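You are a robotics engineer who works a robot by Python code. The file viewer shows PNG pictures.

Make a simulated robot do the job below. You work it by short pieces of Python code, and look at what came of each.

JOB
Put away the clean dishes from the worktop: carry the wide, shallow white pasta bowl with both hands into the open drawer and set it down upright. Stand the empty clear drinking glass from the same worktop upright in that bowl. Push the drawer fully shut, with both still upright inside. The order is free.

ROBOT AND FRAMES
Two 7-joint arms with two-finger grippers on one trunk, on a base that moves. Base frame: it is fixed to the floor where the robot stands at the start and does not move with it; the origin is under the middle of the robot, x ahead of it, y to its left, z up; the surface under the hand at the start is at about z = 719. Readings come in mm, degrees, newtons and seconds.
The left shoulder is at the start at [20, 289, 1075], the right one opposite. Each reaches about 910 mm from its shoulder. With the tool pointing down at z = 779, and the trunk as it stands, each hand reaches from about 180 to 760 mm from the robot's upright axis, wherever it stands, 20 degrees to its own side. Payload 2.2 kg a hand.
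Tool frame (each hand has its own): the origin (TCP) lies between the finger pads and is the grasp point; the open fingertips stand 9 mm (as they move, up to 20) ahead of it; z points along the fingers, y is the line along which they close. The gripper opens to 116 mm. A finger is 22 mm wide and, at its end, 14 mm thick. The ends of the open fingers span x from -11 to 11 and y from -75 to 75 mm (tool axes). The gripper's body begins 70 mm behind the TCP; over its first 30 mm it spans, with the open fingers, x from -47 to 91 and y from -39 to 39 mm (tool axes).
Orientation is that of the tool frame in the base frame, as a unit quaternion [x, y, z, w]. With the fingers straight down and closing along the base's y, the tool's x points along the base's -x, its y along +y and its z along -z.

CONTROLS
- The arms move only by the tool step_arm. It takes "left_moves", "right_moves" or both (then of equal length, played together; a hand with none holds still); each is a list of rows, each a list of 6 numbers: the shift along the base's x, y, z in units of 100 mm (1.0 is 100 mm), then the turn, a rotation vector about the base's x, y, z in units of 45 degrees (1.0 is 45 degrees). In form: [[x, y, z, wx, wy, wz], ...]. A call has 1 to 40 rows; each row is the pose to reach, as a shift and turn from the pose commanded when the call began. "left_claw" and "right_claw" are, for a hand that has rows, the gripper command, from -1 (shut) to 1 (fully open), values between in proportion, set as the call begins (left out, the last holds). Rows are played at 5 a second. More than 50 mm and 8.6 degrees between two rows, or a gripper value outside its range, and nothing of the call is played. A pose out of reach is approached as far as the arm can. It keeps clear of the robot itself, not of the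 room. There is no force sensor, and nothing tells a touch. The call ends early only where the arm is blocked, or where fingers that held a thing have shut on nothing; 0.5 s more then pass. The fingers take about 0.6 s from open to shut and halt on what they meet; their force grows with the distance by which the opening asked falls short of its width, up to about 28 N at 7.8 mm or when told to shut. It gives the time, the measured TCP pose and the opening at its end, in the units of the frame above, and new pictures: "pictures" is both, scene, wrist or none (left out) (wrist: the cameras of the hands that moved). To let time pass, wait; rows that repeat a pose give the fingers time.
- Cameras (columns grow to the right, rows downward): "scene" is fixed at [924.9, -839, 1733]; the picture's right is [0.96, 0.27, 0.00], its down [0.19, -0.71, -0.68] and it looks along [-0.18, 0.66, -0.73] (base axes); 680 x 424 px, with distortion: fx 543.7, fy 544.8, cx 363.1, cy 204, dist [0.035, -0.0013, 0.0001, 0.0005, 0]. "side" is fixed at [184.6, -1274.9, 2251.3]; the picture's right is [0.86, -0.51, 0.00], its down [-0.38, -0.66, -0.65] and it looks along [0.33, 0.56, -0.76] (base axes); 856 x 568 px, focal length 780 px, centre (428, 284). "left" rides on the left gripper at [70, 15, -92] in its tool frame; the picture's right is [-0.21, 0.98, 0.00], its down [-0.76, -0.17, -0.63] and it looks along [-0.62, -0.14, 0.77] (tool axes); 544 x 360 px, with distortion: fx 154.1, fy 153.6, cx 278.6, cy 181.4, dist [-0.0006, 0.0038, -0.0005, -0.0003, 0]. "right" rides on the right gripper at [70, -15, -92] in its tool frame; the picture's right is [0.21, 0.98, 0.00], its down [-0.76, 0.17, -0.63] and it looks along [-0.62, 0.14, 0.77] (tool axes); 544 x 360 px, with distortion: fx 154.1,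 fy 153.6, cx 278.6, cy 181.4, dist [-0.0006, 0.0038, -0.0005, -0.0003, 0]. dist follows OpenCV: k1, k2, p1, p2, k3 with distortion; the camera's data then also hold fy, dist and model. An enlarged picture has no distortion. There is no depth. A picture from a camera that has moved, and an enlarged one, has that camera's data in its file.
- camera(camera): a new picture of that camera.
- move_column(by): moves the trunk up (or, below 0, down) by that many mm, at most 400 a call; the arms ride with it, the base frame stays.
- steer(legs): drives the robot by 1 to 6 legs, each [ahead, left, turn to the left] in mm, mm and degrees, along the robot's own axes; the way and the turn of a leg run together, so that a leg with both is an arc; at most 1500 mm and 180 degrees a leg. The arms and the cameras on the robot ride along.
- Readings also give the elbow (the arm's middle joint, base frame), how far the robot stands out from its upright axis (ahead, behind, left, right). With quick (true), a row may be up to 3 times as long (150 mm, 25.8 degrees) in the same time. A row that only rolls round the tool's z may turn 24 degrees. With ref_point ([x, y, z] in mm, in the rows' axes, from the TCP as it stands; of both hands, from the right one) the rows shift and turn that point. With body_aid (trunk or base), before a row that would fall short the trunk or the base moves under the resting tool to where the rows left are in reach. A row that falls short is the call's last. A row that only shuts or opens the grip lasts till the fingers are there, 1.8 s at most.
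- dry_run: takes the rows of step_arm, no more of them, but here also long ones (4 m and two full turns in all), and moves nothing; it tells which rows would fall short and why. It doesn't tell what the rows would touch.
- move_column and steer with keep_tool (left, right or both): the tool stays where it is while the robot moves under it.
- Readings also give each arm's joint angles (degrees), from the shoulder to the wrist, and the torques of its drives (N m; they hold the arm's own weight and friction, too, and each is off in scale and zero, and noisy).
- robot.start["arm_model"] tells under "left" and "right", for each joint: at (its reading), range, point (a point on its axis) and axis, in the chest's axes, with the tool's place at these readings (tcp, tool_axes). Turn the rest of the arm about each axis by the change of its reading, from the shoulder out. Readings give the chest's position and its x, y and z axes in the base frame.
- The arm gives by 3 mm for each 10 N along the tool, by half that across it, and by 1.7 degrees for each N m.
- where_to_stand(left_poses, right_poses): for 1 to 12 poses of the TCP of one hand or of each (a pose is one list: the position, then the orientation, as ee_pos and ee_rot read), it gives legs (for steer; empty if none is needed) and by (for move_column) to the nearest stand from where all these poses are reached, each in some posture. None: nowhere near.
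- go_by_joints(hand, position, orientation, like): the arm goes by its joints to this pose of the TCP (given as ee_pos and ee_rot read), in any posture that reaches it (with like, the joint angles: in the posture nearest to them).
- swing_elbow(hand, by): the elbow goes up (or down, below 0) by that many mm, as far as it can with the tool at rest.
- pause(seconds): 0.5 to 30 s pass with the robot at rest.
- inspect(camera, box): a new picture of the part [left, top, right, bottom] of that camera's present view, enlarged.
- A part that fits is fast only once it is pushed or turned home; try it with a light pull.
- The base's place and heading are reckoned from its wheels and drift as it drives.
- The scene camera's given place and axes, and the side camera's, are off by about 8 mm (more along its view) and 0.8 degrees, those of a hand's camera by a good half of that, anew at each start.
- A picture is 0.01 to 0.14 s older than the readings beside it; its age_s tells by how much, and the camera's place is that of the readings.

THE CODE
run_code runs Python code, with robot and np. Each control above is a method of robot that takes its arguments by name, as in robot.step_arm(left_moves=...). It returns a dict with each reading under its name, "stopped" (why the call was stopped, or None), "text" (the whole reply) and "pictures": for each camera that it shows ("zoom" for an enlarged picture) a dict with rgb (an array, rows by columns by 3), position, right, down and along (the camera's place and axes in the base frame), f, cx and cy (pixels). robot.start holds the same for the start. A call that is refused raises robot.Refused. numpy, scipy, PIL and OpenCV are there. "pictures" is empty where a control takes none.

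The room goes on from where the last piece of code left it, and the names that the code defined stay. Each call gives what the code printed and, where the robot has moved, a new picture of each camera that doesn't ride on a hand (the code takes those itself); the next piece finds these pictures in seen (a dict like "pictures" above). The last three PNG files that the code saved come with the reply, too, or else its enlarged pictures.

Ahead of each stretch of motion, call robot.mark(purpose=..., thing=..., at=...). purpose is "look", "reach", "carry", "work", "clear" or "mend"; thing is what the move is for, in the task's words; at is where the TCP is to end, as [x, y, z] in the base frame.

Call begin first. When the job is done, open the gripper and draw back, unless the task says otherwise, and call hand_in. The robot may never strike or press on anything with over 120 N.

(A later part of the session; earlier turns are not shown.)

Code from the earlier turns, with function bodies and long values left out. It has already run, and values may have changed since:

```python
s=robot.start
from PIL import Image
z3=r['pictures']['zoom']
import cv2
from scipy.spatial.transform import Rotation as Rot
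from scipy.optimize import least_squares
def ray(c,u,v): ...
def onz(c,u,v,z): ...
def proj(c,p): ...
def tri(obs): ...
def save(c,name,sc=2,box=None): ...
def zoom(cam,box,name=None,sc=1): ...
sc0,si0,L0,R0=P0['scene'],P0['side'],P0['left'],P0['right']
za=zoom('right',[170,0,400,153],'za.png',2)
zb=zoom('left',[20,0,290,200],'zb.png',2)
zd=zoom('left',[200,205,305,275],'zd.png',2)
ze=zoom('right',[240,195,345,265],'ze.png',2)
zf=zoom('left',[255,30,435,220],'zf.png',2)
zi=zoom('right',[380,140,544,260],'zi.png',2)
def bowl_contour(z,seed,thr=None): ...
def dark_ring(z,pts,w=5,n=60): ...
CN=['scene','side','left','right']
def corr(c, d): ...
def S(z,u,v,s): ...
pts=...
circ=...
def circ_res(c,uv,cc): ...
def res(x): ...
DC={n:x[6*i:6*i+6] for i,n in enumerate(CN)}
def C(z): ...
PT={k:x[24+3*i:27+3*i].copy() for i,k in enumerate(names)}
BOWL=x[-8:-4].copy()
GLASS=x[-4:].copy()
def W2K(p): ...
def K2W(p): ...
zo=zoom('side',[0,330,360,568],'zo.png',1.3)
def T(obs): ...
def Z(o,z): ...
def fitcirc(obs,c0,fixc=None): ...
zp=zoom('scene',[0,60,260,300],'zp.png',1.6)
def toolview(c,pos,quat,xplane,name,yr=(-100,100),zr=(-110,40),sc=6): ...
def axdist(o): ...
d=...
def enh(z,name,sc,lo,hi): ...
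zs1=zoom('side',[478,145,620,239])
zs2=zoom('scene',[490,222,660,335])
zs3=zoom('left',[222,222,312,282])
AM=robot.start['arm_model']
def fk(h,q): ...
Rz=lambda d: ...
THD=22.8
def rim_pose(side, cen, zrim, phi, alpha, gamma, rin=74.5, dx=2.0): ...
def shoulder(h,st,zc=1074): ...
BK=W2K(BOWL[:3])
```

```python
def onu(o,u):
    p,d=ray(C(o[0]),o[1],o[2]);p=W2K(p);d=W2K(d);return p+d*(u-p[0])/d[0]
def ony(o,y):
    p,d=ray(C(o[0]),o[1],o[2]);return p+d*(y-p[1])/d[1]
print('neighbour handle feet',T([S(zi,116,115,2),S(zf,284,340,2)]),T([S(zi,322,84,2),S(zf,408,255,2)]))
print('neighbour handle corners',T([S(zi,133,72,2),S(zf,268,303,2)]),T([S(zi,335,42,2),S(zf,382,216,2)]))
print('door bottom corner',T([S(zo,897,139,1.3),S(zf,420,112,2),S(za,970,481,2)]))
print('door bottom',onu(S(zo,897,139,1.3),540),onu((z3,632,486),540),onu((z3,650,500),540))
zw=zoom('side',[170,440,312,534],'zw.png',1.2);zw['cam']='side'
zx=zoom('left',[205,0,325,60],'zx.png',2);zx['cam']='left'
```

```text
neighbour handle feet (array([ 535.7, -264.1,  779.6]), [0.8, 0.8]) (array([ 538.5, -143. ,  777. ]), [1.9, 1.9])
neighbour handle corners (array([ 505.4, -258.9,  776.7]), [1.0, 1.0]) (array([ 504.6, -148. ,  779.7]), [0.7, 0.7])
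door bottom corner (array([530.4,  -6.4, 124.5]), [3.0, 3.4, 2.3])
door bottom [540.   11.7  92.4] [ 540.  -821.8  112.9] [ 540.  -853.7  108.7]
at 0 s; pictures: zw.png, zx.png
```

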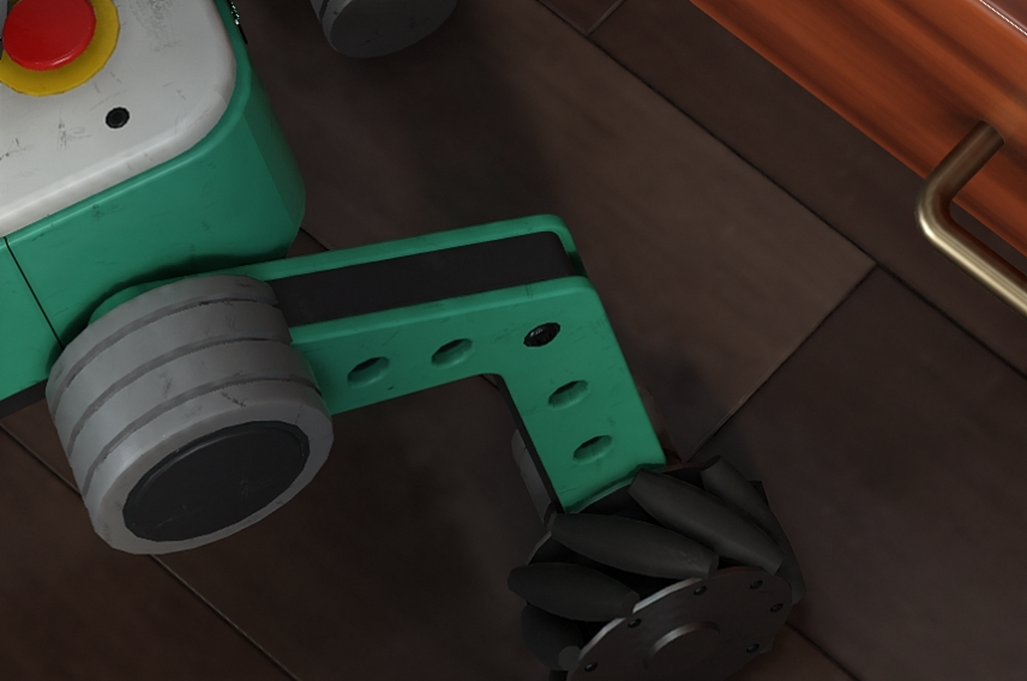

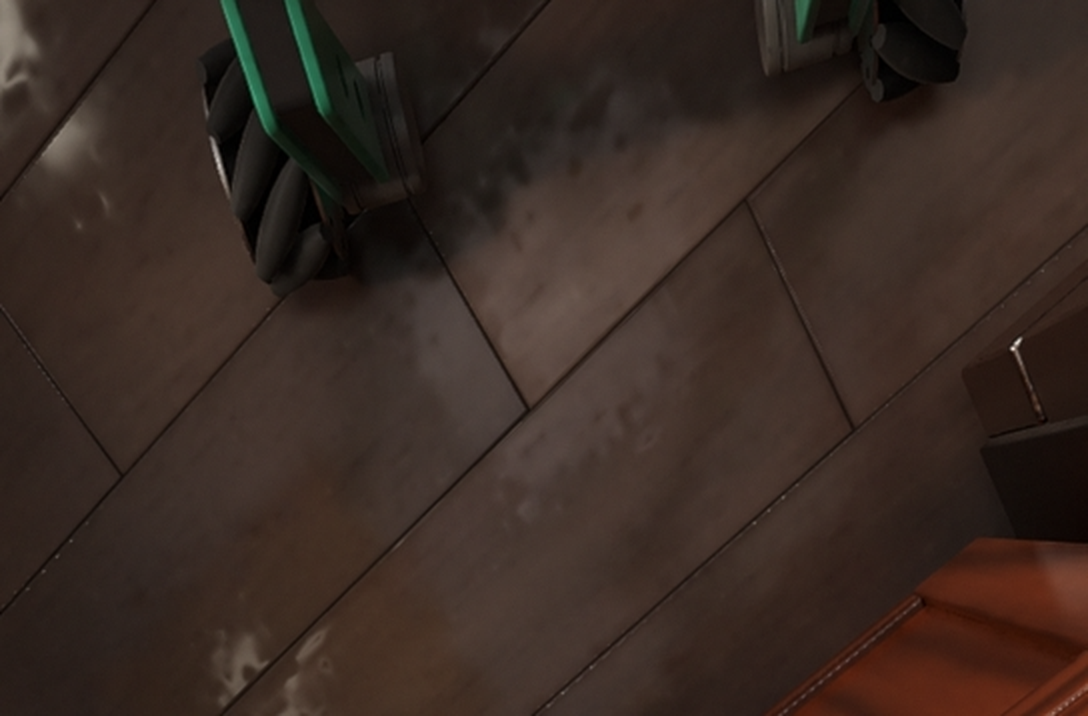

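```python
def leg_to(cur,goalW,head):
    # cur: x,y,heading (world). constant-twist leg
    th=head-cur[2];d=np.array([goalW[0]-cur[0],goalW[1]-cur[1],0])
    b=Rz(-cur[2]-th/2)@d/np.sinc(np.radians(th)/2/np.pi)
    return [float(b[0]),float(b[1]),float(th)]
def show(r):
    global last
    last=r
    print('stopped',r['stopped'],'t',r['clock'])
    for h in('left','right'):
        print(h,'K',W2K(r[h+'_ee_pos']),'w',r[h+'_gripper_width'],'q',r[h+'_joint angles'],'tq',r[h+'_joint torques'],'elbowK',W2K(r[h+'_elbow']))
    b=r['robot x, y, heading'];print('base',b,'K',W2K([b[0],b[1],b[2]-THD]),'chest',r['chest position'],r['trunk travel left (down, up)'])
cur=robot.start['robot x, y, heading']
gA=K2W([198,-333,0]);mid=np.array([cur[0],cur[1],0])*.62+gA*.38
legs=[leg_to(cur,mid,12.8),leg_to([mid[0],mid[1],12.8],gA,12.8)];print(legs)
pL,RL,w,_=rim_pose(1,BK,BK[2],0,64,38)
robot.mark(purpose='reach',thing='white pasta bowl',at=K2W(pL).round().tolist())
r=robot.steer(legs=legs);show(r);print(r['text'])
```

```text
[[108.1550199625876, -101.50901637080256, 12.8], [156.57615935518868, -183.87508022292607, 0.0]]
stopped None t 4.1
left K [ 691.1 -436.  1215.5] w 114.6 q [145.9, -12.5, 39.1, 48.2, -12.5, -97.4, 37.4] tq [17.36, 8.72, 0.53, -6.39, -0.04, 0.14, -0.01] elbowK [ 460.  -192.2 1349. ]
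right K [ 554.7 -891.3 1190.2] w 114.5 q [164.9, 7.4, -21.6, 80.7, -1.1, -82.5, -22.6] tq [13.73, -9.37, 0.91, -9.98, -0.05, 0.06, 0.08] elbowK [ 268.9 -702.1 1411.5]
base [307.5, -231.5, 12.0] K [ 193.8 -332.6  -10.8] chest [313.4, -235.1, 1073.4] [-218.0, 272.0]
clock: 4.1
left_ee_pos: [806.0, -134.1, 1215.5]
left_ee_rot: [-0.106, 0.994, 0.001, -0.001]
left_gripper_width: 114.6
left_joint angles: [145.9, -12.5, 39.1, 48.2, -12.5, -97.4, 37.4]
left_joint torques: [17.36, 8.72, 0.53, -6.39, -0.04, 0.14, -0.01]
left_elbow: [498.5, 1.1, 1349.0]
right_ee_pos: [856.7, -606.7, 1190.2]
right_ee_rot: [-0.106, 0.994, 0.002, -0.001]
right_gripper_width: 114.5
right_joint angles: [164.9, 7.4, -21.6, 80.7, -1.1, -82.5, -22.6]
right_joint torques: [13.73, -9.37, 0.91, -9.98, -0.05, 0.06, 0.08]
right_elbow: [520.0, -543.0, 1411.5]
trunk travel left (down, up): [-218.0, 272.0]
robot x, y, heading: [307.5, -231.5, 12.0]
stands out: [562.0, 312.0, 354.0, 556.0]
chest position: [313.4, -235.1, 1073.4]
chest axes: [[0.9777, 0.2099, -0.0036], [-0.2099, 0.9777, 0.003], [0.0041, -0.0022, 1.0]]
at 4 s; pictures: scene, side
```

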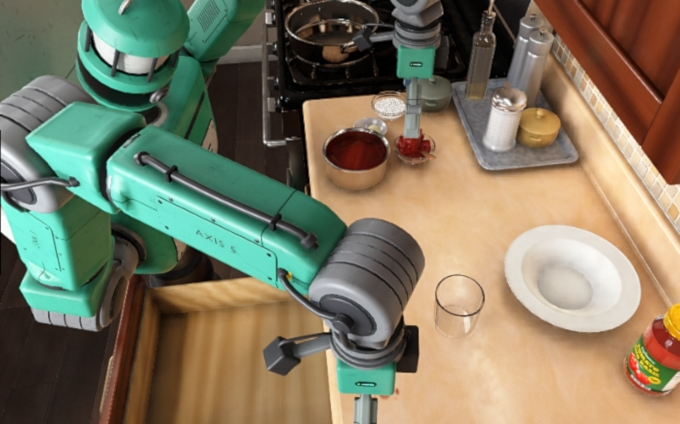

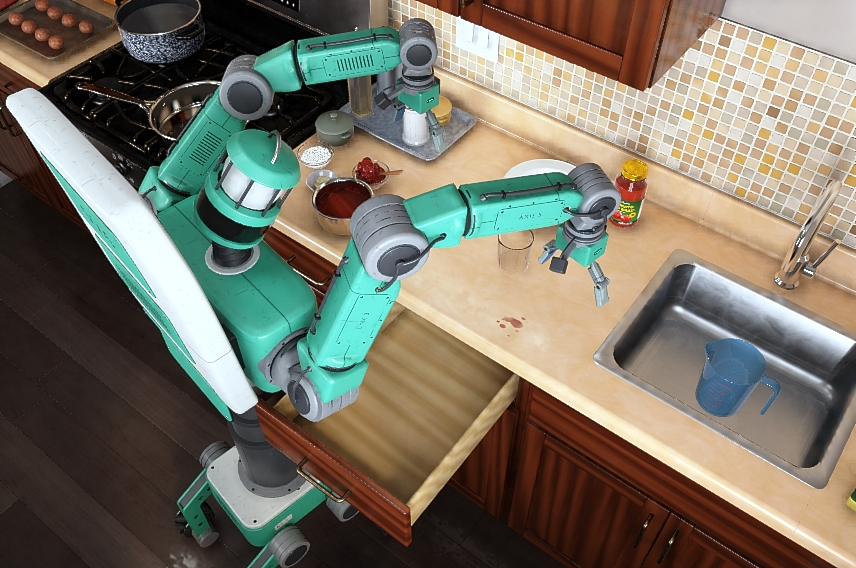

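```python
rA=r
def cam(n):
    c=robot.camera(camera=n)['pictures'][n];c['cam']=n;return c
def zoom(camn,box,name=None,sc=1):
    z=robot.inspect(camera=camn,box=[int(b) for b in box])['pictures']['zoom'];z['cam']=camn
    if name: save(z,name,sc)
    return z
L1=cam('left');R1=cam('right');save(L1,'l1.png');save(R1,'r1.png')
```

```text
at 4 s; pictures: l1.png, r1.png
```

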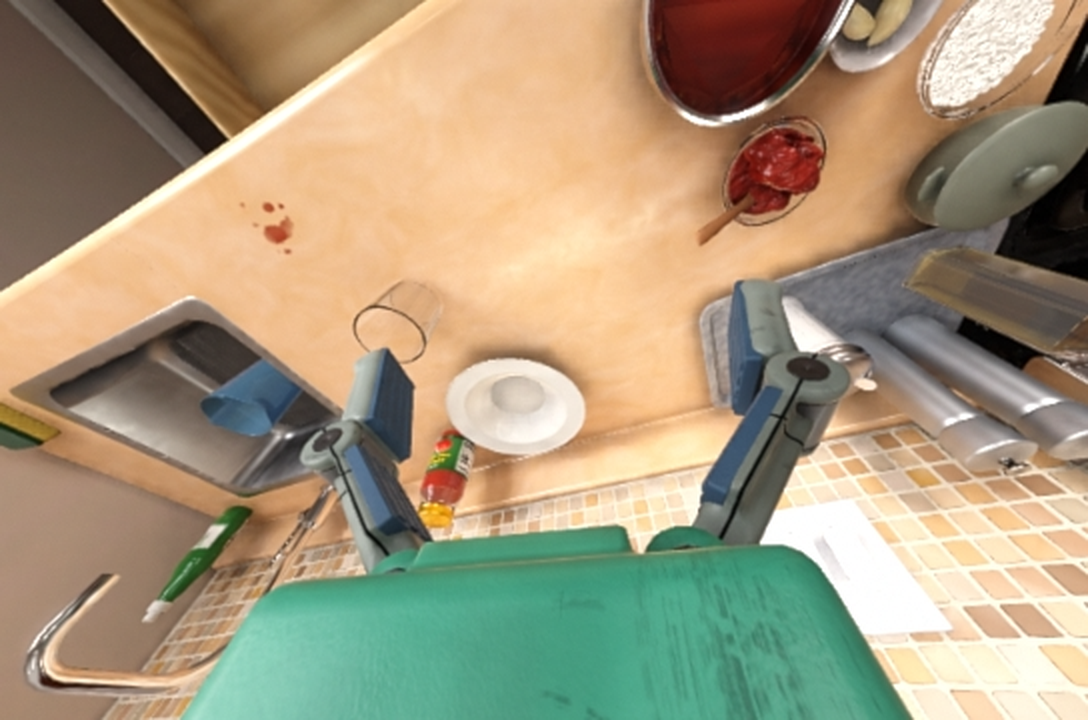

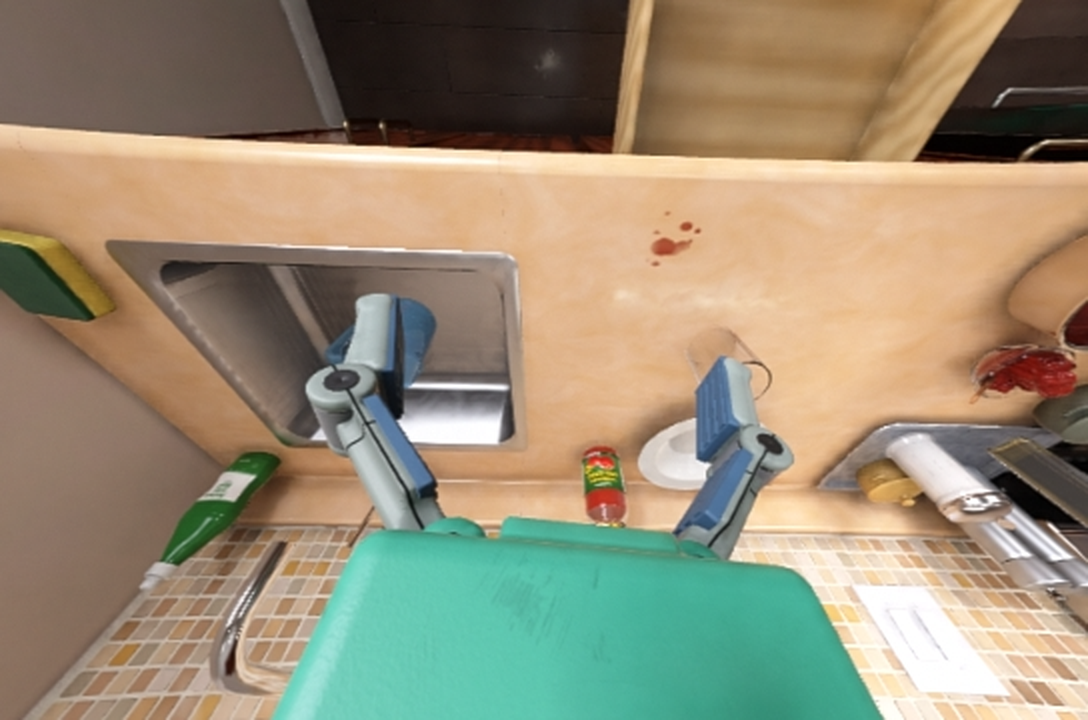

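```python
y1=zoom('left',[105,90,305,235],'y1.png',2.4)
y2=zoom('right',[270,95,420,255],'y2.png',2.4)
y3=zoom('left',[335,40,544,180],'y3.png',2)
for k in 'ABCD': print(k,proj(C(y1),PT[k])*2.4,proj(C(y2),PT[k])*2.4)
for k in ('spoon','knob'): print(k,proj(C(y3),PT[k])*2)
```

```text
A [[245.6  84.3]] [[646.8 101.1]]
B [[280.4  78.9]] [[678.3 112.2]]
C [[299.7 212.5]] [[565.8 200.1]]
D [[170.2  76.2]] [[597.8  65.3]]
spoon [[113.1 397.5]]
knob [[967.4 237.4]]
at 4 s; pictures: y1.png, y2.png, y3.png
```

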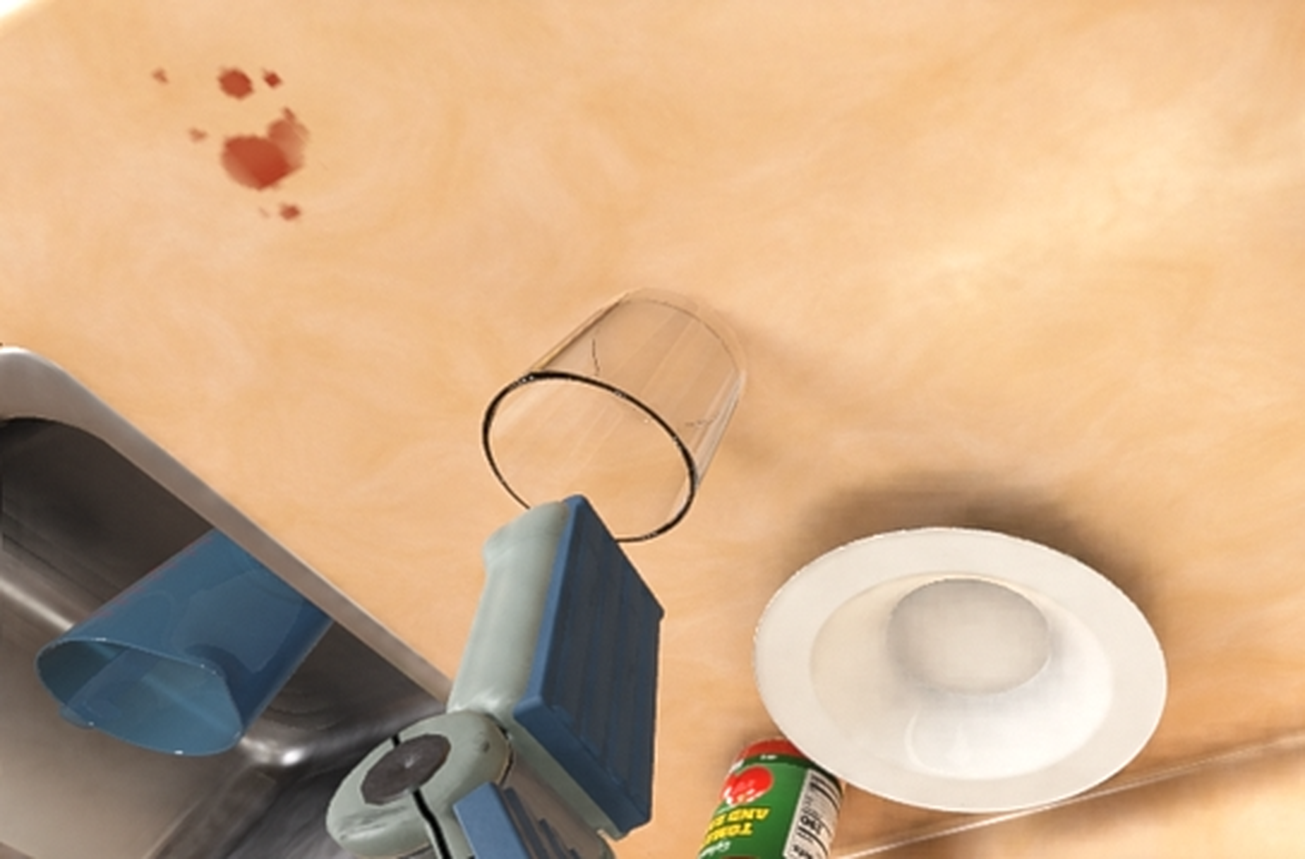

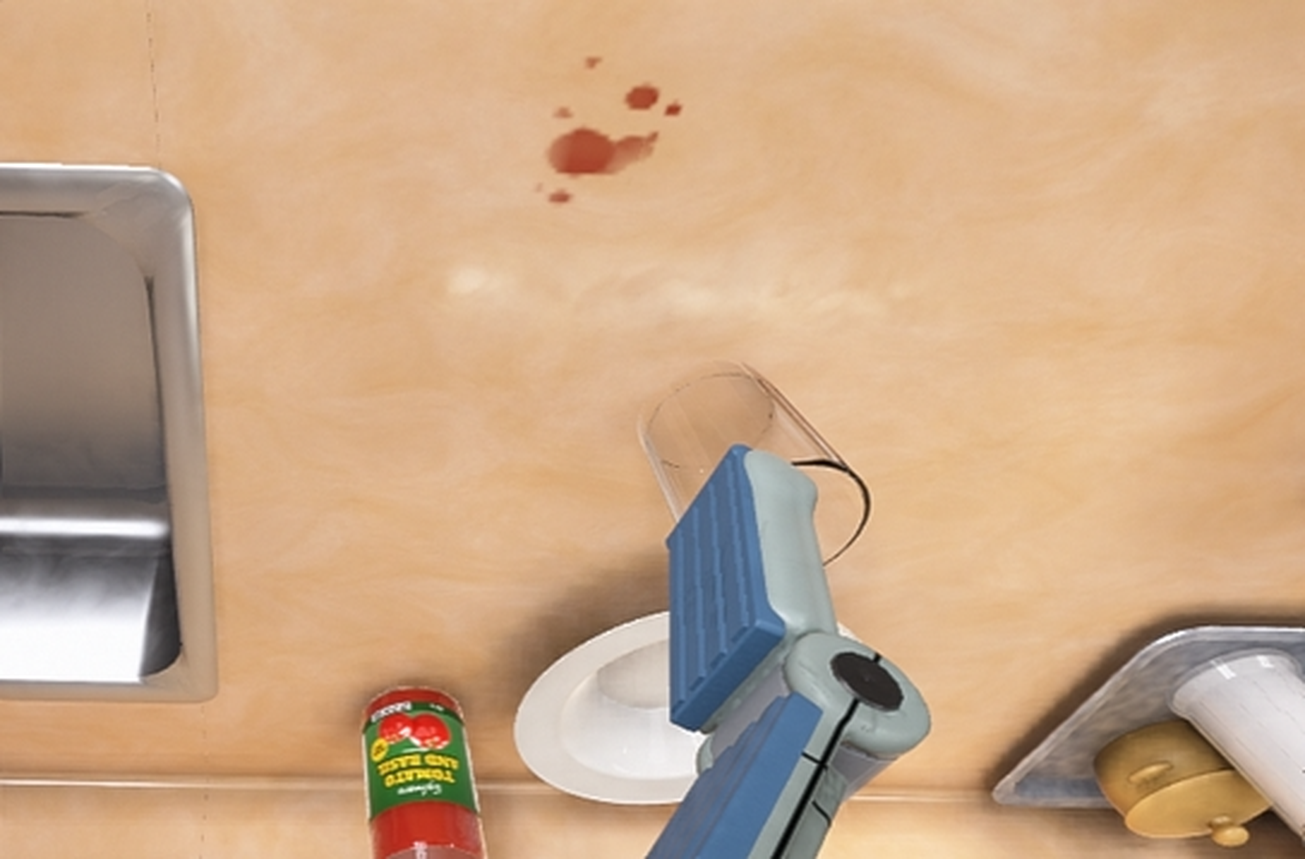

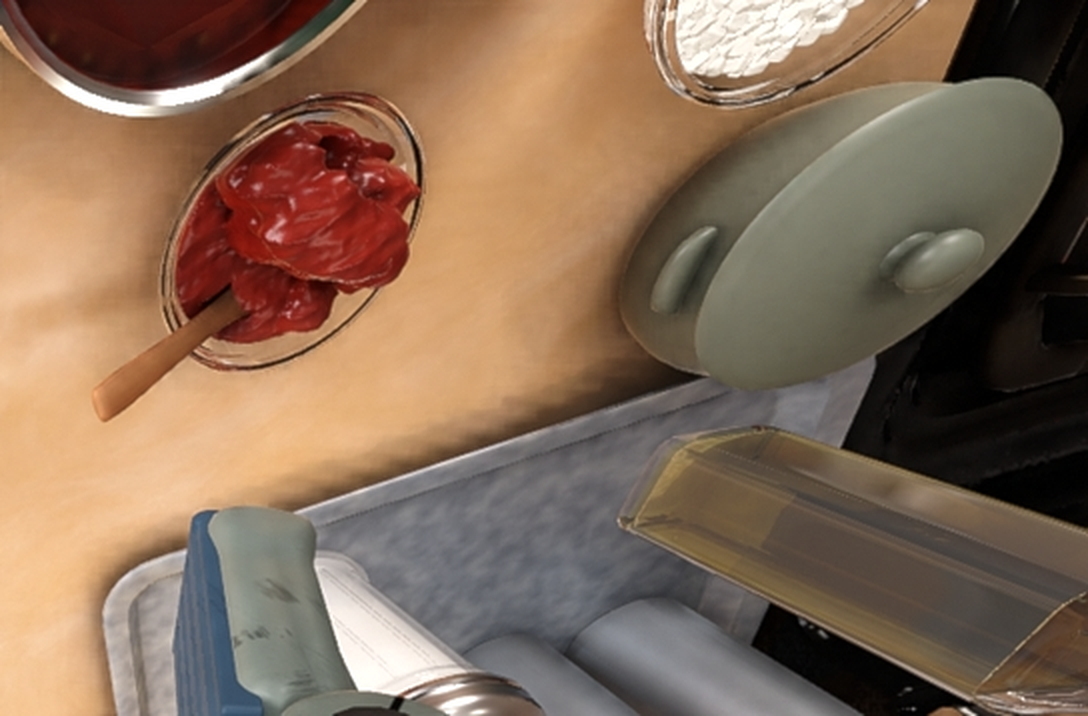

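```python
fL1=zoom('left',[130,165,230,245]);fL2=zoom('left',[345,130,445,220]);fR1=zoom('right',[130,138,230,220]);fR2=zoom('right',[320,170,420,245])
def up(z,sc=2): return cv2.resize(z['rgb'],None,fx=sc,fy=sc,interpolation=cv2.INTER_CUBIC)
Image.fromarray(np.hstack([up(fL1)[:,244:844],up(fL2)[:,244:844]])).save('fL.png')
Image.fromarray(np.hstack([up(fR1)[:,244:844],up(fR2)[:,244:844]])).save('fR.png')
```

```text
at 4 s; pictures: fL.png, fR.png
```

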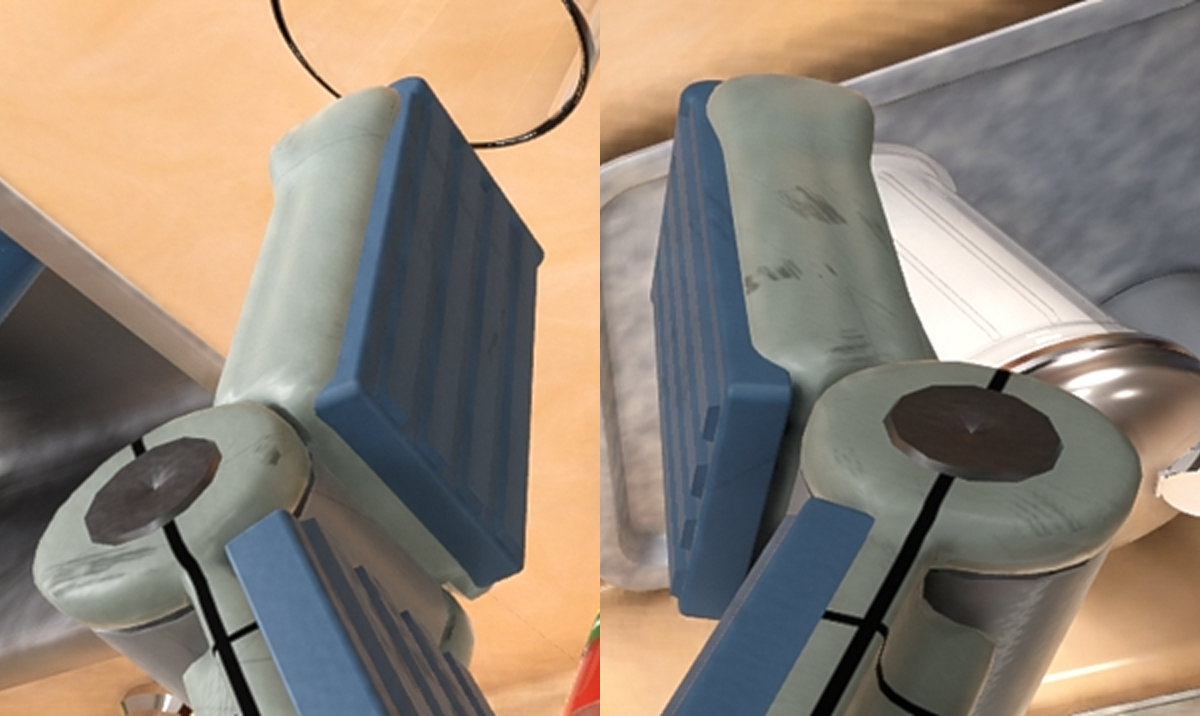

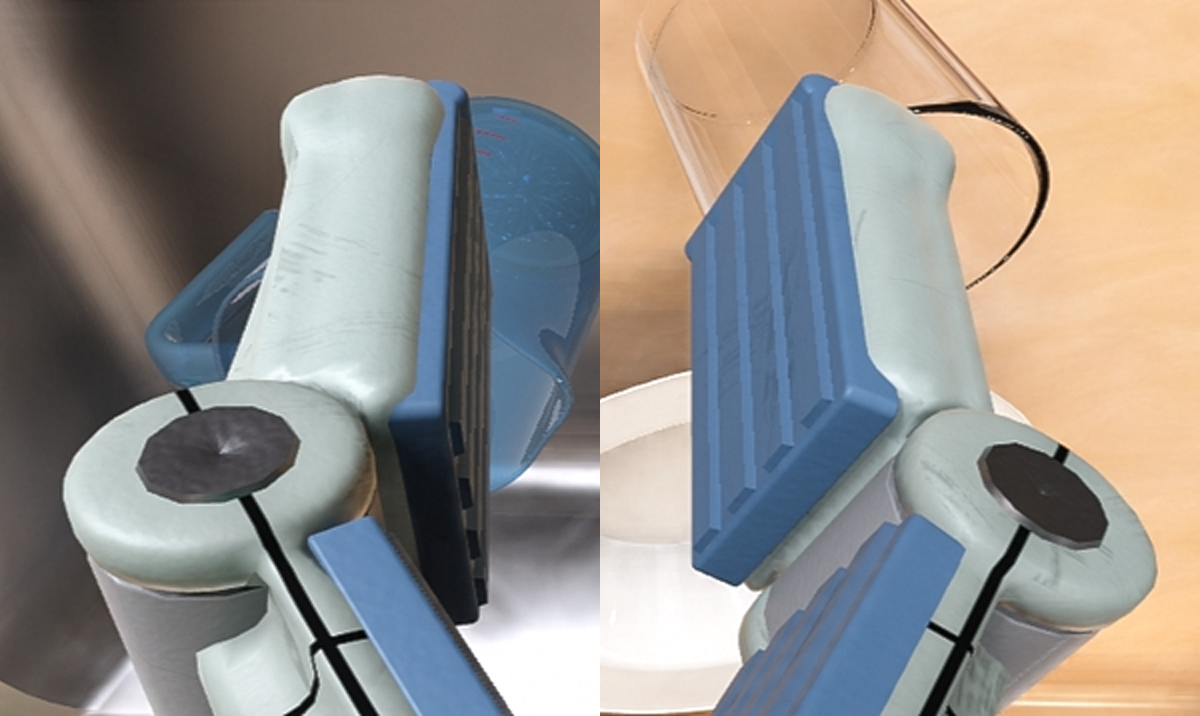

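```python
for z in(zb,zd,zf,L0,za,ze,zi,R0): z['st']=0
for z in(y1,y2,y3,L1,R1): z['st']=1
def F(z,u,v): return S(z,(u if u<600 else u-600)+244,v,2)
fing=[]
for z,sg,ps in[(fL1,-1,[(417,79),(543,254),(357,388),(523,568),(156,483),(287,511),(225,545)]),(fL2,1,[(686,85),(651,297),(728,392),(679,610),(971,426),(808,498),(874,517)]),
 (fR1,-1,[(461,85),None,(441,413),(478,620),(223,447),(373,516),(307,538)]),(fR2,1,[(809,76),(686,248),(852,395),(694,566),(1045,490),(915,514),(965,546)])]:
    h=z['cam'];Rm=Rot.from_quat(rA[h+'_ee_rot']).as_matrix();p=np.array(rA[h+'_ee_pos'])
    zt=dict(z);zt['position']=Rm.T@(z['position']-p)
    for a in('right','down','along'): zt[a]=Rm.T@z[a]
    print(zt['position'])
    for i,uv in enumerate(ps):
        if uv: fing.append((zt,sg,i,F(z,*uv)[1:]))
for k,a,b in[('A',(235,83),(642,97)),('B',(272,78),(673,108)),('C',(290,212),(560,197)),('D',(159,75),(593,63))]:
    pts[k]=pts[k][:3]+[S(y1,*a,2.4),S(y2,*b,2.4)]
pts['spoon']=pts['spoon'][:4]+[S(y3,100,405,2)];pts['knob']=pts['knob'][:3]+[S(y3,940,260,2)]
cy1=bowl_contour(y1,(330,275),0.1)
circ['bowl']=circ['bowl'][:3]+[(y1,cy1[::12]),(y2,(np.array([(514,730),(560,657),(640,617),(545,780),(620,802),(665,804)])+.5)/2.4-.5)]
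circ['glass']=circ['glass'][:4]+[(y1,(np.array([(485,435),(545,374),(620,396),(680,450),(693,490),(640,540),(505,485),(500,395),(675,523)])+.5)/2.4-.5)]
def corr2(c,D,dr):
    o=corr(c,D[c['cam']]);k=c.get('st',0)
    if k:
        d=dr[k];Rr=Rz(d[2]);b=np.array([STB[k][0],STB[k][1],0])
        o['position']=Rr@(o['position']-b)+b+[d[0],d[1],0]
        for a in('right','down','along'): o[a]=Rr@o[a]
    return o
STB={1:rA['robot x, y, heading']}
def BA(verbose=True):
    global DC,DR,PT,CI,FG,VW
    names=list(pts);cn=list(circ);sts=sorted(STB)
    key=lambda c:(c['cam'],)+tuple(np.round(c['position']/3).astype(int))
    views=sorted({key(o[0]) for k in names for o in pts[k] if o[0]['cam'] in('left','right')}|{key(o[0]) for k in cn for o in circ[k] if o[0]['cam'] in('left','right')})
    def unpack(x):
        D={n:x[6*i:6*i+6] for i,n in enumerate(CN)};o=24
        dr={k:x[o+3*i:o+3*i+3] for i,k in enumerate(sts)};o+=3*len(sts)
        P={k:x[o+3*i:o+3*i+3] for i,k in enumerate(names)};o+=3*len(names)
        Ci={k:x[o+4*i:o+4*i+4] for i,k in enumerate(cn)};o+=4*len(cn)
        V={k:x[o+6*i:o+6*i+6] for i,k in enumerate(views)};o+=6*len(views)
        return D,dr,P,Ci,V,x[o:]
    x0=np.r_[np.concatenate([DC[n] for n in CN]),np.concatenate([DR.get(k,np.zeros(3)) for k in sts]),np.concatenate([PT[k] if k in PT else tri(pts[k])[0] for k in names]),np.concatenate([CI[k] for k in cn]),np.zeros(6*len(views)),FG]
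    def res(x):
        D,dr,P,Ci,V,f=unpack(x);r=[];cache={}
        def cc(c):
            if id(c) not in cache:
                o=corr2(c,D,dr)
                if key(c) in V:o=corr(o,V[key(c)])
                cache[id(c)]=o
            return cache[id(c)]
        for n in CN: r+=list(D[n]/(np.array([5,5,8,.5,.5,.5])*(1 if n in('scene','side') else .55)))
        for k in sts: r+=list(dr[k]/[8,8,.8])
        for k in views: r+=list(V[k]/[.5,.5,.5,.1,.1,.1])
        for k in names:
            for c,u,v in pts[k]: r+=list((proj(cc(c),P[k])[0]-[u,v])/(1. if len(k)==1 else 2.5))
        for k in 'BCD': r.append((P[k][2]-P['A'][2])/.3)
        for k in cn:
            for c,uv in circ[k]: r+=list(circ_res(cc(c),np.array(uv,float),Ci[k])/(0.4*np.sqrt(len(uv))))
        xa,yt,zt,yr,zr=f[:5]
        G=[(xa,yt,zt),(-xa,yt,zt),(xa,yr,zr),(-xa,yr,zr),f[5:8],f[8:11],f[11:14]]
        for c,sg,i,uv in fing: r+=list((proj(corr(c,D[c['cam']]),np.array(G[i])*[1,sg,1])[0]-uv)/(2 if i<4 else 1))
        r+=[(xa-10.7)/.5,(zt-8.5)/.7,((yt+yr)/2-57.3)/1.5]
        return np.array(r)
    sol=least_squares(res,x0,loss='soft_l1',x_scale='jac',max_nfev=30)
    sd=np.sqrt(np.diag(np.linalg.pinv(sol.jac.T@sol.jac)))
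    DC,DR,PT,CI,VW,FG=unpack(sol.x);sD,sdr,sP,sC,_,sF=unpack(sd)
    if verbose:
        with np.printoptions(precision=2):
            print('cost',sol.cost,len(sol.fun))
            for n in CN: print(n,DC[n],sD[n])
            print('drift',DR,sdr);print('fing',FG)
        for k in names: print(k,W2K(PT[k]),sP[k])
        for k in cn: print(k,W2K(CI[k][:3]),CI[k][3].round(1),sC[k])
DR={};CI={'bowl':BOWL,'glass':GLASS};FG=np.array([10.7,63,8.5,52,-27,12,60,-35,9,50,-38,9,53,-40.])
def C(z): return corr2(z,DC,DR)
BA()
```

```text
[ 69.1  16.  -92.2]
[ 69.1  16.  -92.2]
[ 68.9 -15.4 -92. ]
[ 68.9 -15.4 -92. ]
cost 37.27028221886029 498
scene [  0.15  -8.76 -15.16   0.11  -0.34   0.15] [2.82 3.33 3.21 0.18 0.16 0.17]
side [ 1.21 -1.89  3.2   0.03 -0.75 -0.51] [4.03 3.84 5.09 0.13 0.14 0.17]
left [ 0.7   0.13  5.62  0.23 -0.08 -0.27] [0.28 0.56 2.22 0.15 0.13 0.06]
right [-1.61 -3.46 -3.4  -0.07 -0.45 -0.18] [0.37 0.55 2.37 0.14 0.16 0.06]
drift {1: array([-1.12, -0.11,  0.5 ])} {1: array([1.67, 2.  , 0.18])}
fing [ 10.52  63.92   8.5   50.59 -28.76  11.93  59.52 -36.16  10.09  50.74
 -38.07  10.34  53.02 -40.32]
A [ 579.2 -744.8  913.5] [2.  1.3 2. ]
B [ 583.3 -729.9  913.6] [2.  1.3 2. ]
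C [ 623.  -769.3  913.5] [2.1 1.4 2. ]
D [ 565.7 -769.2  913.5] [2.  1.3 2. ]
spoon [ 775.3 -310.2  980.3] [2.6 2.3 3. ]
knob [834.3 -32.2 983.8] [3.  4.7 3.8]
dfl_L [ 168.3 -452.7  728. ] [3.1 3.3 7.8]
dfl_R [ 170.3 -798.1  720.3] [3.  4.8 8.1]
dtop_L [ 166.8 -448.   808.5] [2.4 2.  4.1]
dtop_R [ 168.5 -799.3  807.5] [2.7 4.2 6.3]
front_L [ 139.3 -424.   854. ] [2.1 1.8 3.4]
front_R [ 141.4 -825.5  852. ] [2.2 2.4 3.6]
bowl [ 958.4 -615.4  957.2] 114.4 [2.6 1.5 2.2 0.4]
glass [ 740.7 -662.8 1004.1] 38.8 [2.1 1.3 2.  0.2]
at 4 s; pictures: none, as the robot has not moved
```

```python
from scipy.spatial.transform import Slerp
from scipy.interpolate import CubicSpline
ST=1
RK=Rz(THD)
def K2O(p,Rm=None):
    d=DR[ST];b=np.array([STB[ST][0],STB[ST][1],0]);Ri=Rz(-d[2])
    q=Ri@(K2W(p)-b-[d[0],d[1],0])+b
    return q if Rm is None else (q,Ri@RK@Rm)
def O2K(p,Rm=None):
    d=DR[ST];b=np.array([STB[ST][0],STB[ST][1],0]);Rr=Rz(d[2])
    q=W2K(Rr@(np.array(p)-b)+b+[d[0],d[1],0])
    return q if Rm is None else (q,RK.T@Rr@Rm)
def meas(h,r=None):
    r=r or last;return np.array(r[h+'_ee_pos']),Rot.from_quat(r[h+'_ee_rot']).as_matrix()
def rows(start,poses):
    return [list(map(float,np.r_[(p-start[0])/100,Rot.from_matrix(Rm@start[1].T).as_rotvec(degrees=True)/45])) for p,Rm in poses]
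def ease(n,a=.25):
    t=np.arange(1,n+1)/n;v=1/(1-a)
    return np.where(t<a,v*t*t/(2*a),np.where(t>1-a,1-v*(1-t)**2/(2*a),v*(t-a/2)))
def bez(ps,t):
    ps=[np.array(p,float) for p in ps]
    while len(ps)>1: ps=[a*(1-t)+b*t for a,b in zip(ps,ps[1:])]
    return ps[0]
def path(a,b,n,via=(),rot_end=1.):
    sl=Slerp([0,1],Rot.from_matrix([a[1],b[1]]))
    return [(bez([a[0],*via,b[0]],t),sl(min(1,t/rot_end)).as_matrix()) for t in ease(n)]
r=robot.camera(camera='scene');show(r)
def shW(h,r): return np.array(r['chest position'])+np.array(r['chest axes']).T@np.array(AM[h]['point'][1])
BK=W2K(CI['bowl'][:3]);GK=W2K(CI['glass'][:3])
for phi in(0,-4,-8):
  for g in(32,36,40,44):
    o=[]
    for h,sd_ in(('left',1),('right',-1)):
        p,Rm=K2O(*rim_pose(sd_,BK,BK[2],phi,64,g)[:2]);o.append(np.linalg.norm(p-207.6*Rm[:,2]-shW(h,r)))
    print(phi,g,np.array(o))
G={h:K2O(*rim_pose(sd_,BK,BK[2],0,64,39)[:2]) for h,sd_ in(('left',1),('right',-1))}
PRE={h:(G[h][0]-50*G[h][1][:,2]+[0,0,10],G[h][1]) for h in G}
mv={h:rows(meas(h),path(meas(h),PRE[h],16)+path(PRE[h],G[h],4)) for h in G}
d=robot.dry_run(left_moves=mv['left'],right_moves=mv['right']);print(d['text'])
```

```text
Traceback (most recent call last):
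  File "code21", line 28, in <module>
    r=robot.camera(camera='scene');show(r)
                                   ~~~~^^^
  File "code16", line 10, in show
    print('stopped',r['stopped'],'t',r['clock'])
                                     ~^^^^^^^^^
KeyError: 'clock'
at 4 s; pictures: none, as the robot has not moved
```

```python
print(r.keys());last=r=rA
def shW(h,r): return np.array(r['chest position'])+np.array(r['chest axes']).T@np.array(AM[h]['point'][1])
BK=W2K(CI['bowl'][:3]);GK=W2K(CI['glass'][:3])
for phi in(0,-4,-8):
  for g in(32,36,40,44):
    o=[]
    for h,sd_ in(('left',1),('right',-1)):
        p,Rm=K2O(*rim_pose(sd_,BK,BK[2],phi,64,g)[:2]);o.append(np.linalg.norm(p-207.6*Rm[:,2]-shW(h,r)))
    print(phi,g,np.array(o))
G={h:K2O(*rim_pose(sd_,BK,BK[2],0,64,39)[:2]) for h,sd_ in(('left',1),('right',-1))}
PRE={h:(G[h][0]-50*G[h][1][:,2]+[0,0,10],G[h][1]) for h in G}
mv={h:rows(meas(h),path(meas(h),PRE[h],16)+path(PRE[h],G[h],4)) for h in G}
d=robot.dry_run(left_moves=mv['left'],right_moves=mv['right']);print(d)
for g in(35,31):
    G2={h:K2O(*rim_pose(sd_,BK,BK[2],0,64,g)[:2]) for h,sd_ in(('left',1),('right',-1))}
    mv={h:rows(meas(h),path(meas(h),G2[h],20)) for h in G}
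    print(g,robot.dry_run(left_moves=mv['left'],right_moves=mv['right'])['text'])
```

```text
dict_keys(['stopped', 'text', 'taken', 'pictures'])
0 32 [702.  708.6]
0 36 [692.4 694.2]
0 40 [683.7 680.3]
0 44 [676.  667.1]
-4 32 [708.6 695.1]
-4 36 [698.1 680.7]
-4 40 [688.5 667. ]
-4 44 [679.8 653.9]
-8 32 [716.3 682. ]
-8 36 [704.9 667.8]
-8 40 [694.5 654.2]
-8 44 [685.  641.4]
{'stopped': None, 'text': 'every row is in reach', 'every row is in reach': '', 'pictures': {}}
35 every row is in reach
31 right hand would fall short: row 18, 19, 20 (row 18: the arm is stretched; short by 4.0 mm and 0.0 degrees; no clear posture reaches the last pose from here; it does with the base 100.0 mm ahead and 0.0 to the left; it does with the tool turned by [10.0, -25.0, -13.0] degrees about the base axes; with body_aid the robot looks for a place from which the rows are in reach)
at 4 s; pictures: scene, side
```

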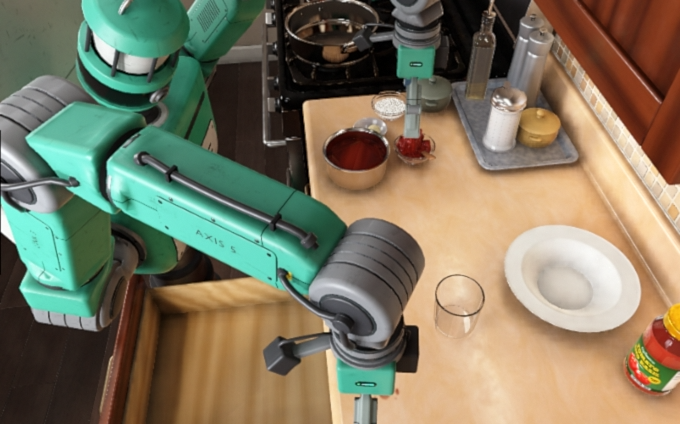

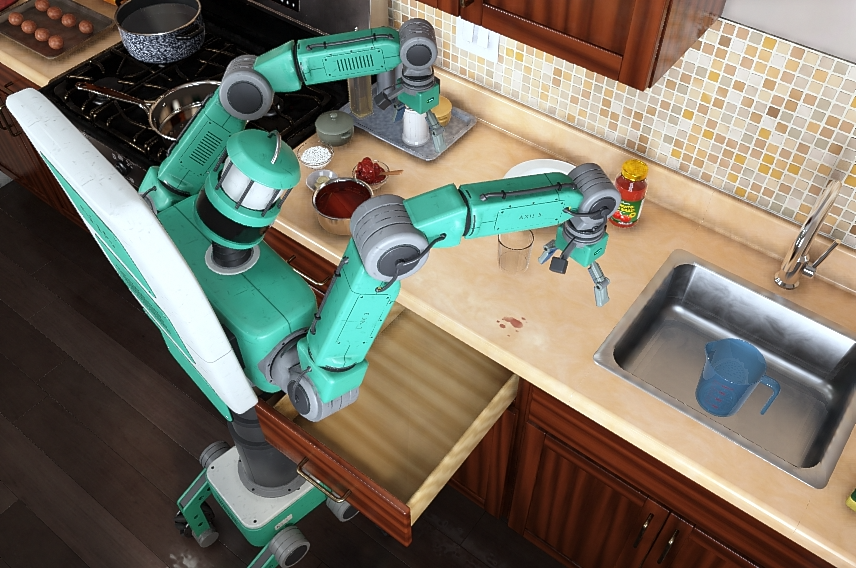

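```python
SIDES=(('left',1),('right',-1))
def grasp_poses(BK): return {h:K2O(*rim_pose(sd_,BK,BK[2],0,64,38,rin=72.5,dx=0)[:2]) for h,sd_ in SIDES}
print(rim_pose(1,BK,BK[2],0,64,38,rin=72.5,dx=0))
G=grasp_poses(BK)
PRE={h:(G[h][0]-40*G[h][1][:,2]+[0,0,8],G[h][1]) for h in G}
CMD={h:meas(h) for h in G}
def go(paths,claws={},pictures='wrist',**kw):
    a={h+'_moves':rows(CMD[h],paths[h]) for h in paths};a.update({h+'_claw':claws[h] for h in claws})
    r=robot.step_arm(pictures=pictures,**a,**kw);show(r)
    for h in paths:
        p,Rm=meas(h,r);print(h,'err',p-paths[h][-1][0],Rot.from_matrix(Rm@paths[h][-1][1].T).as_rotvec(degrees=True))
        CMD[h]=paths[h][-1] if not r['stopped'] else (p,Rm)
    for k,c in r['pictures'].items(): c['cam']=k;c['st']=ST if k in('left','right') else 0
    return r
claw=lambda w:w/116*2-1
robot.mark(purpose='reach',thing='white pasta bowl',at=G['right'][0].round().tolist())
r=go({h:path(CMD[h],PRE[h],15,via=[PRE[h][0]-110*G[h][1][:,2]+[0,0,20]],rot_end=.85) for h in G},{h:claw(54) for h in G})
save(r['pictures']['left'],'l2.png');save(r['pictures']['right'],'r2.png')
```

```text
(array([ 954.7, -519. ,  955.5]), array([[-0.8,  0. ,  0.6],
       [-0.3,  0.9, -0.3],
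       [-0.6, -0.4, -0.7]]), np.float64(32.08774662516962), array([-7.6, 16. , -3.6]))
Traceback (most recent call last):
  File "code23", line 18, in <module>
    r=go({h:path(CMD[h],PRE[h],15,via=[PRE[h][0]-110*G[h][1][:,2]+[0,0,20]],rot_end=.85) for h in G},{h:claw(54) for h in G})
  File "code23", line 10, in go
    r=robot.step_arm(pictures=pictures,**a,**kw);show(r)
Refused: row 4 steps farther than a row can; nothing moved
at 4 s; pictures: scene, side
```

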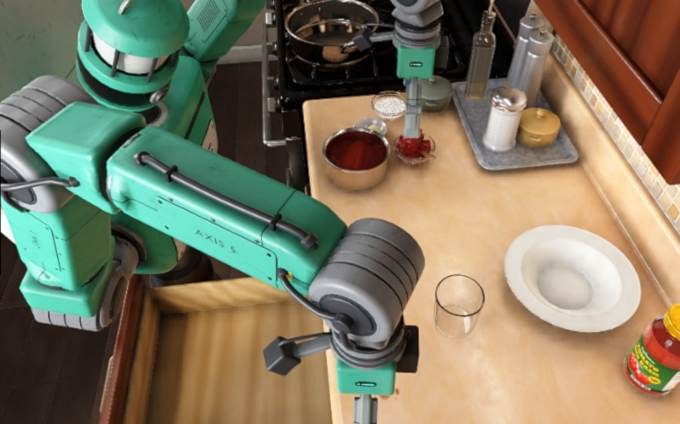

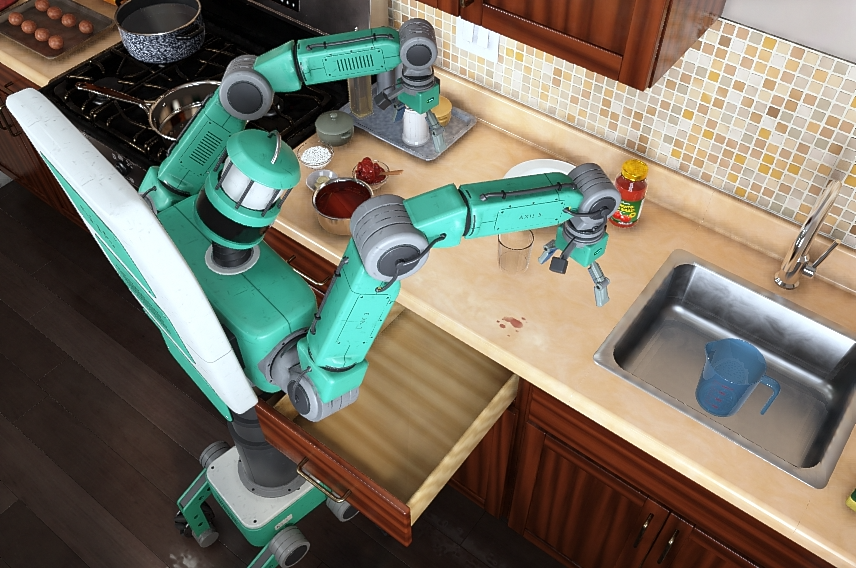

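```python
def path(a,b,n,via=(),rot_end=1.,rot_start=0.,acc=.25):
    sl=Slerp([0,1],Rot.from_matrix([a[1],b[1]]))
    tt=np.linspace(0,1,300);P=np.array([bez([a[0],*via,b[0]],t) for t in tt]);sarc=np.r_[0,np.cumsum(np.linalg.norm(np.diff(P,axis=0),axis=1)+1e-9)];sarc/=sarc[-1]
    return [(np.array([np.interp(t,sarc,P[:,i]) for i in range(3)]),sl(np.clip((t-rot_start)/(rot_end-rot_start),0,1)).as_matrix()) for t in ease(n,acc)]
PA={h:path(CMD[h],PRE[h],15,via=[PRE[h][0]-110*G[h][1][:,2]+[0,0,20]],rot_end=.85) for h in G}
for h in PA: print(h,[(O2K(p-207.6*Rm[:,2]).round().tolist(),round(np.linalg.norm(p-207.6*Rm[:,2]-shW(h,last)))) for p,Rm in PA[h][::2]])
d=robot.dry_run(**{h+'_moves':rows(CMD[h],PA[h]) for h in PA});print(d['text'])
if d['text'].startswith('every row'):
    r=go(PA,{h:claw(54) for h in G})
    save(r['pictures']['left'],'l2.png');save(r['pictures']['right'],'r2.png')
```

```text
left [([693.0, -431.0, 1421.0], 667), ([703.0, -425.0, 1401.0], 661), ([721.0, -417.0, 1360.0], 650), ([739.0, -412.0, 1311.0], 640), ([755.0, -412.0, 1255.0], 634), ([770.0, -417.0, 1192.0], 633), ([793.0, -429.0, 1151.0], 653), ([802.0, -433.0, 1139.0], 662)]
right [([561.0, -888.0, 1396.0], 578), ([584.0, -881.0, 1382.0], 583), ([624.0, -868.0, 1351.0], 592), ([666.0, -854.0, 1311.0], 603), ([708.0, -839.0, 1261.0], 616), ([749.0, -824.0, 1200.0], 633), ([790.0, -804.0, 1155.0], 658), ([802.0, -797.0, 1139.0], 667)]
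every row is in reach
stopped None t 8.2
left K [ 930.2 -507.8  992.2] w 52.4 q [123.6, -19.2, 17.6, 53.2, -18.6, -24.1, 56.5] tq [22.79, 6.73, -0.22, -7.87, -0.04, 0.89, -0.1] elbowK [ 538.8 -235.9 1239.3]
right K [ 926.  -731.8  995.5] w 52.5 q [120.3, 10.4, 11.4, 50.7, 25.0, -40.0, -23.7] tq [25.07, -1.76, 3.42, -10.53, 0.36, 0.54, 0.07] elbowK [ 471.6 -739.7 1228.2]
base [307.7, -232.9, 11.9] K [ 193.4 -333.9  -10.9] chest [315.3, -233.2, 1073.7] [-218.0, 272.0]
left err [-1.   4.   0.4] [ 0.  -0.  -0.2]
right err [-1.9 -0.1  3.7] [-0.2  0.  -0.1]
at 8 s; pictures: scene, side, l2.png, r2.png
```

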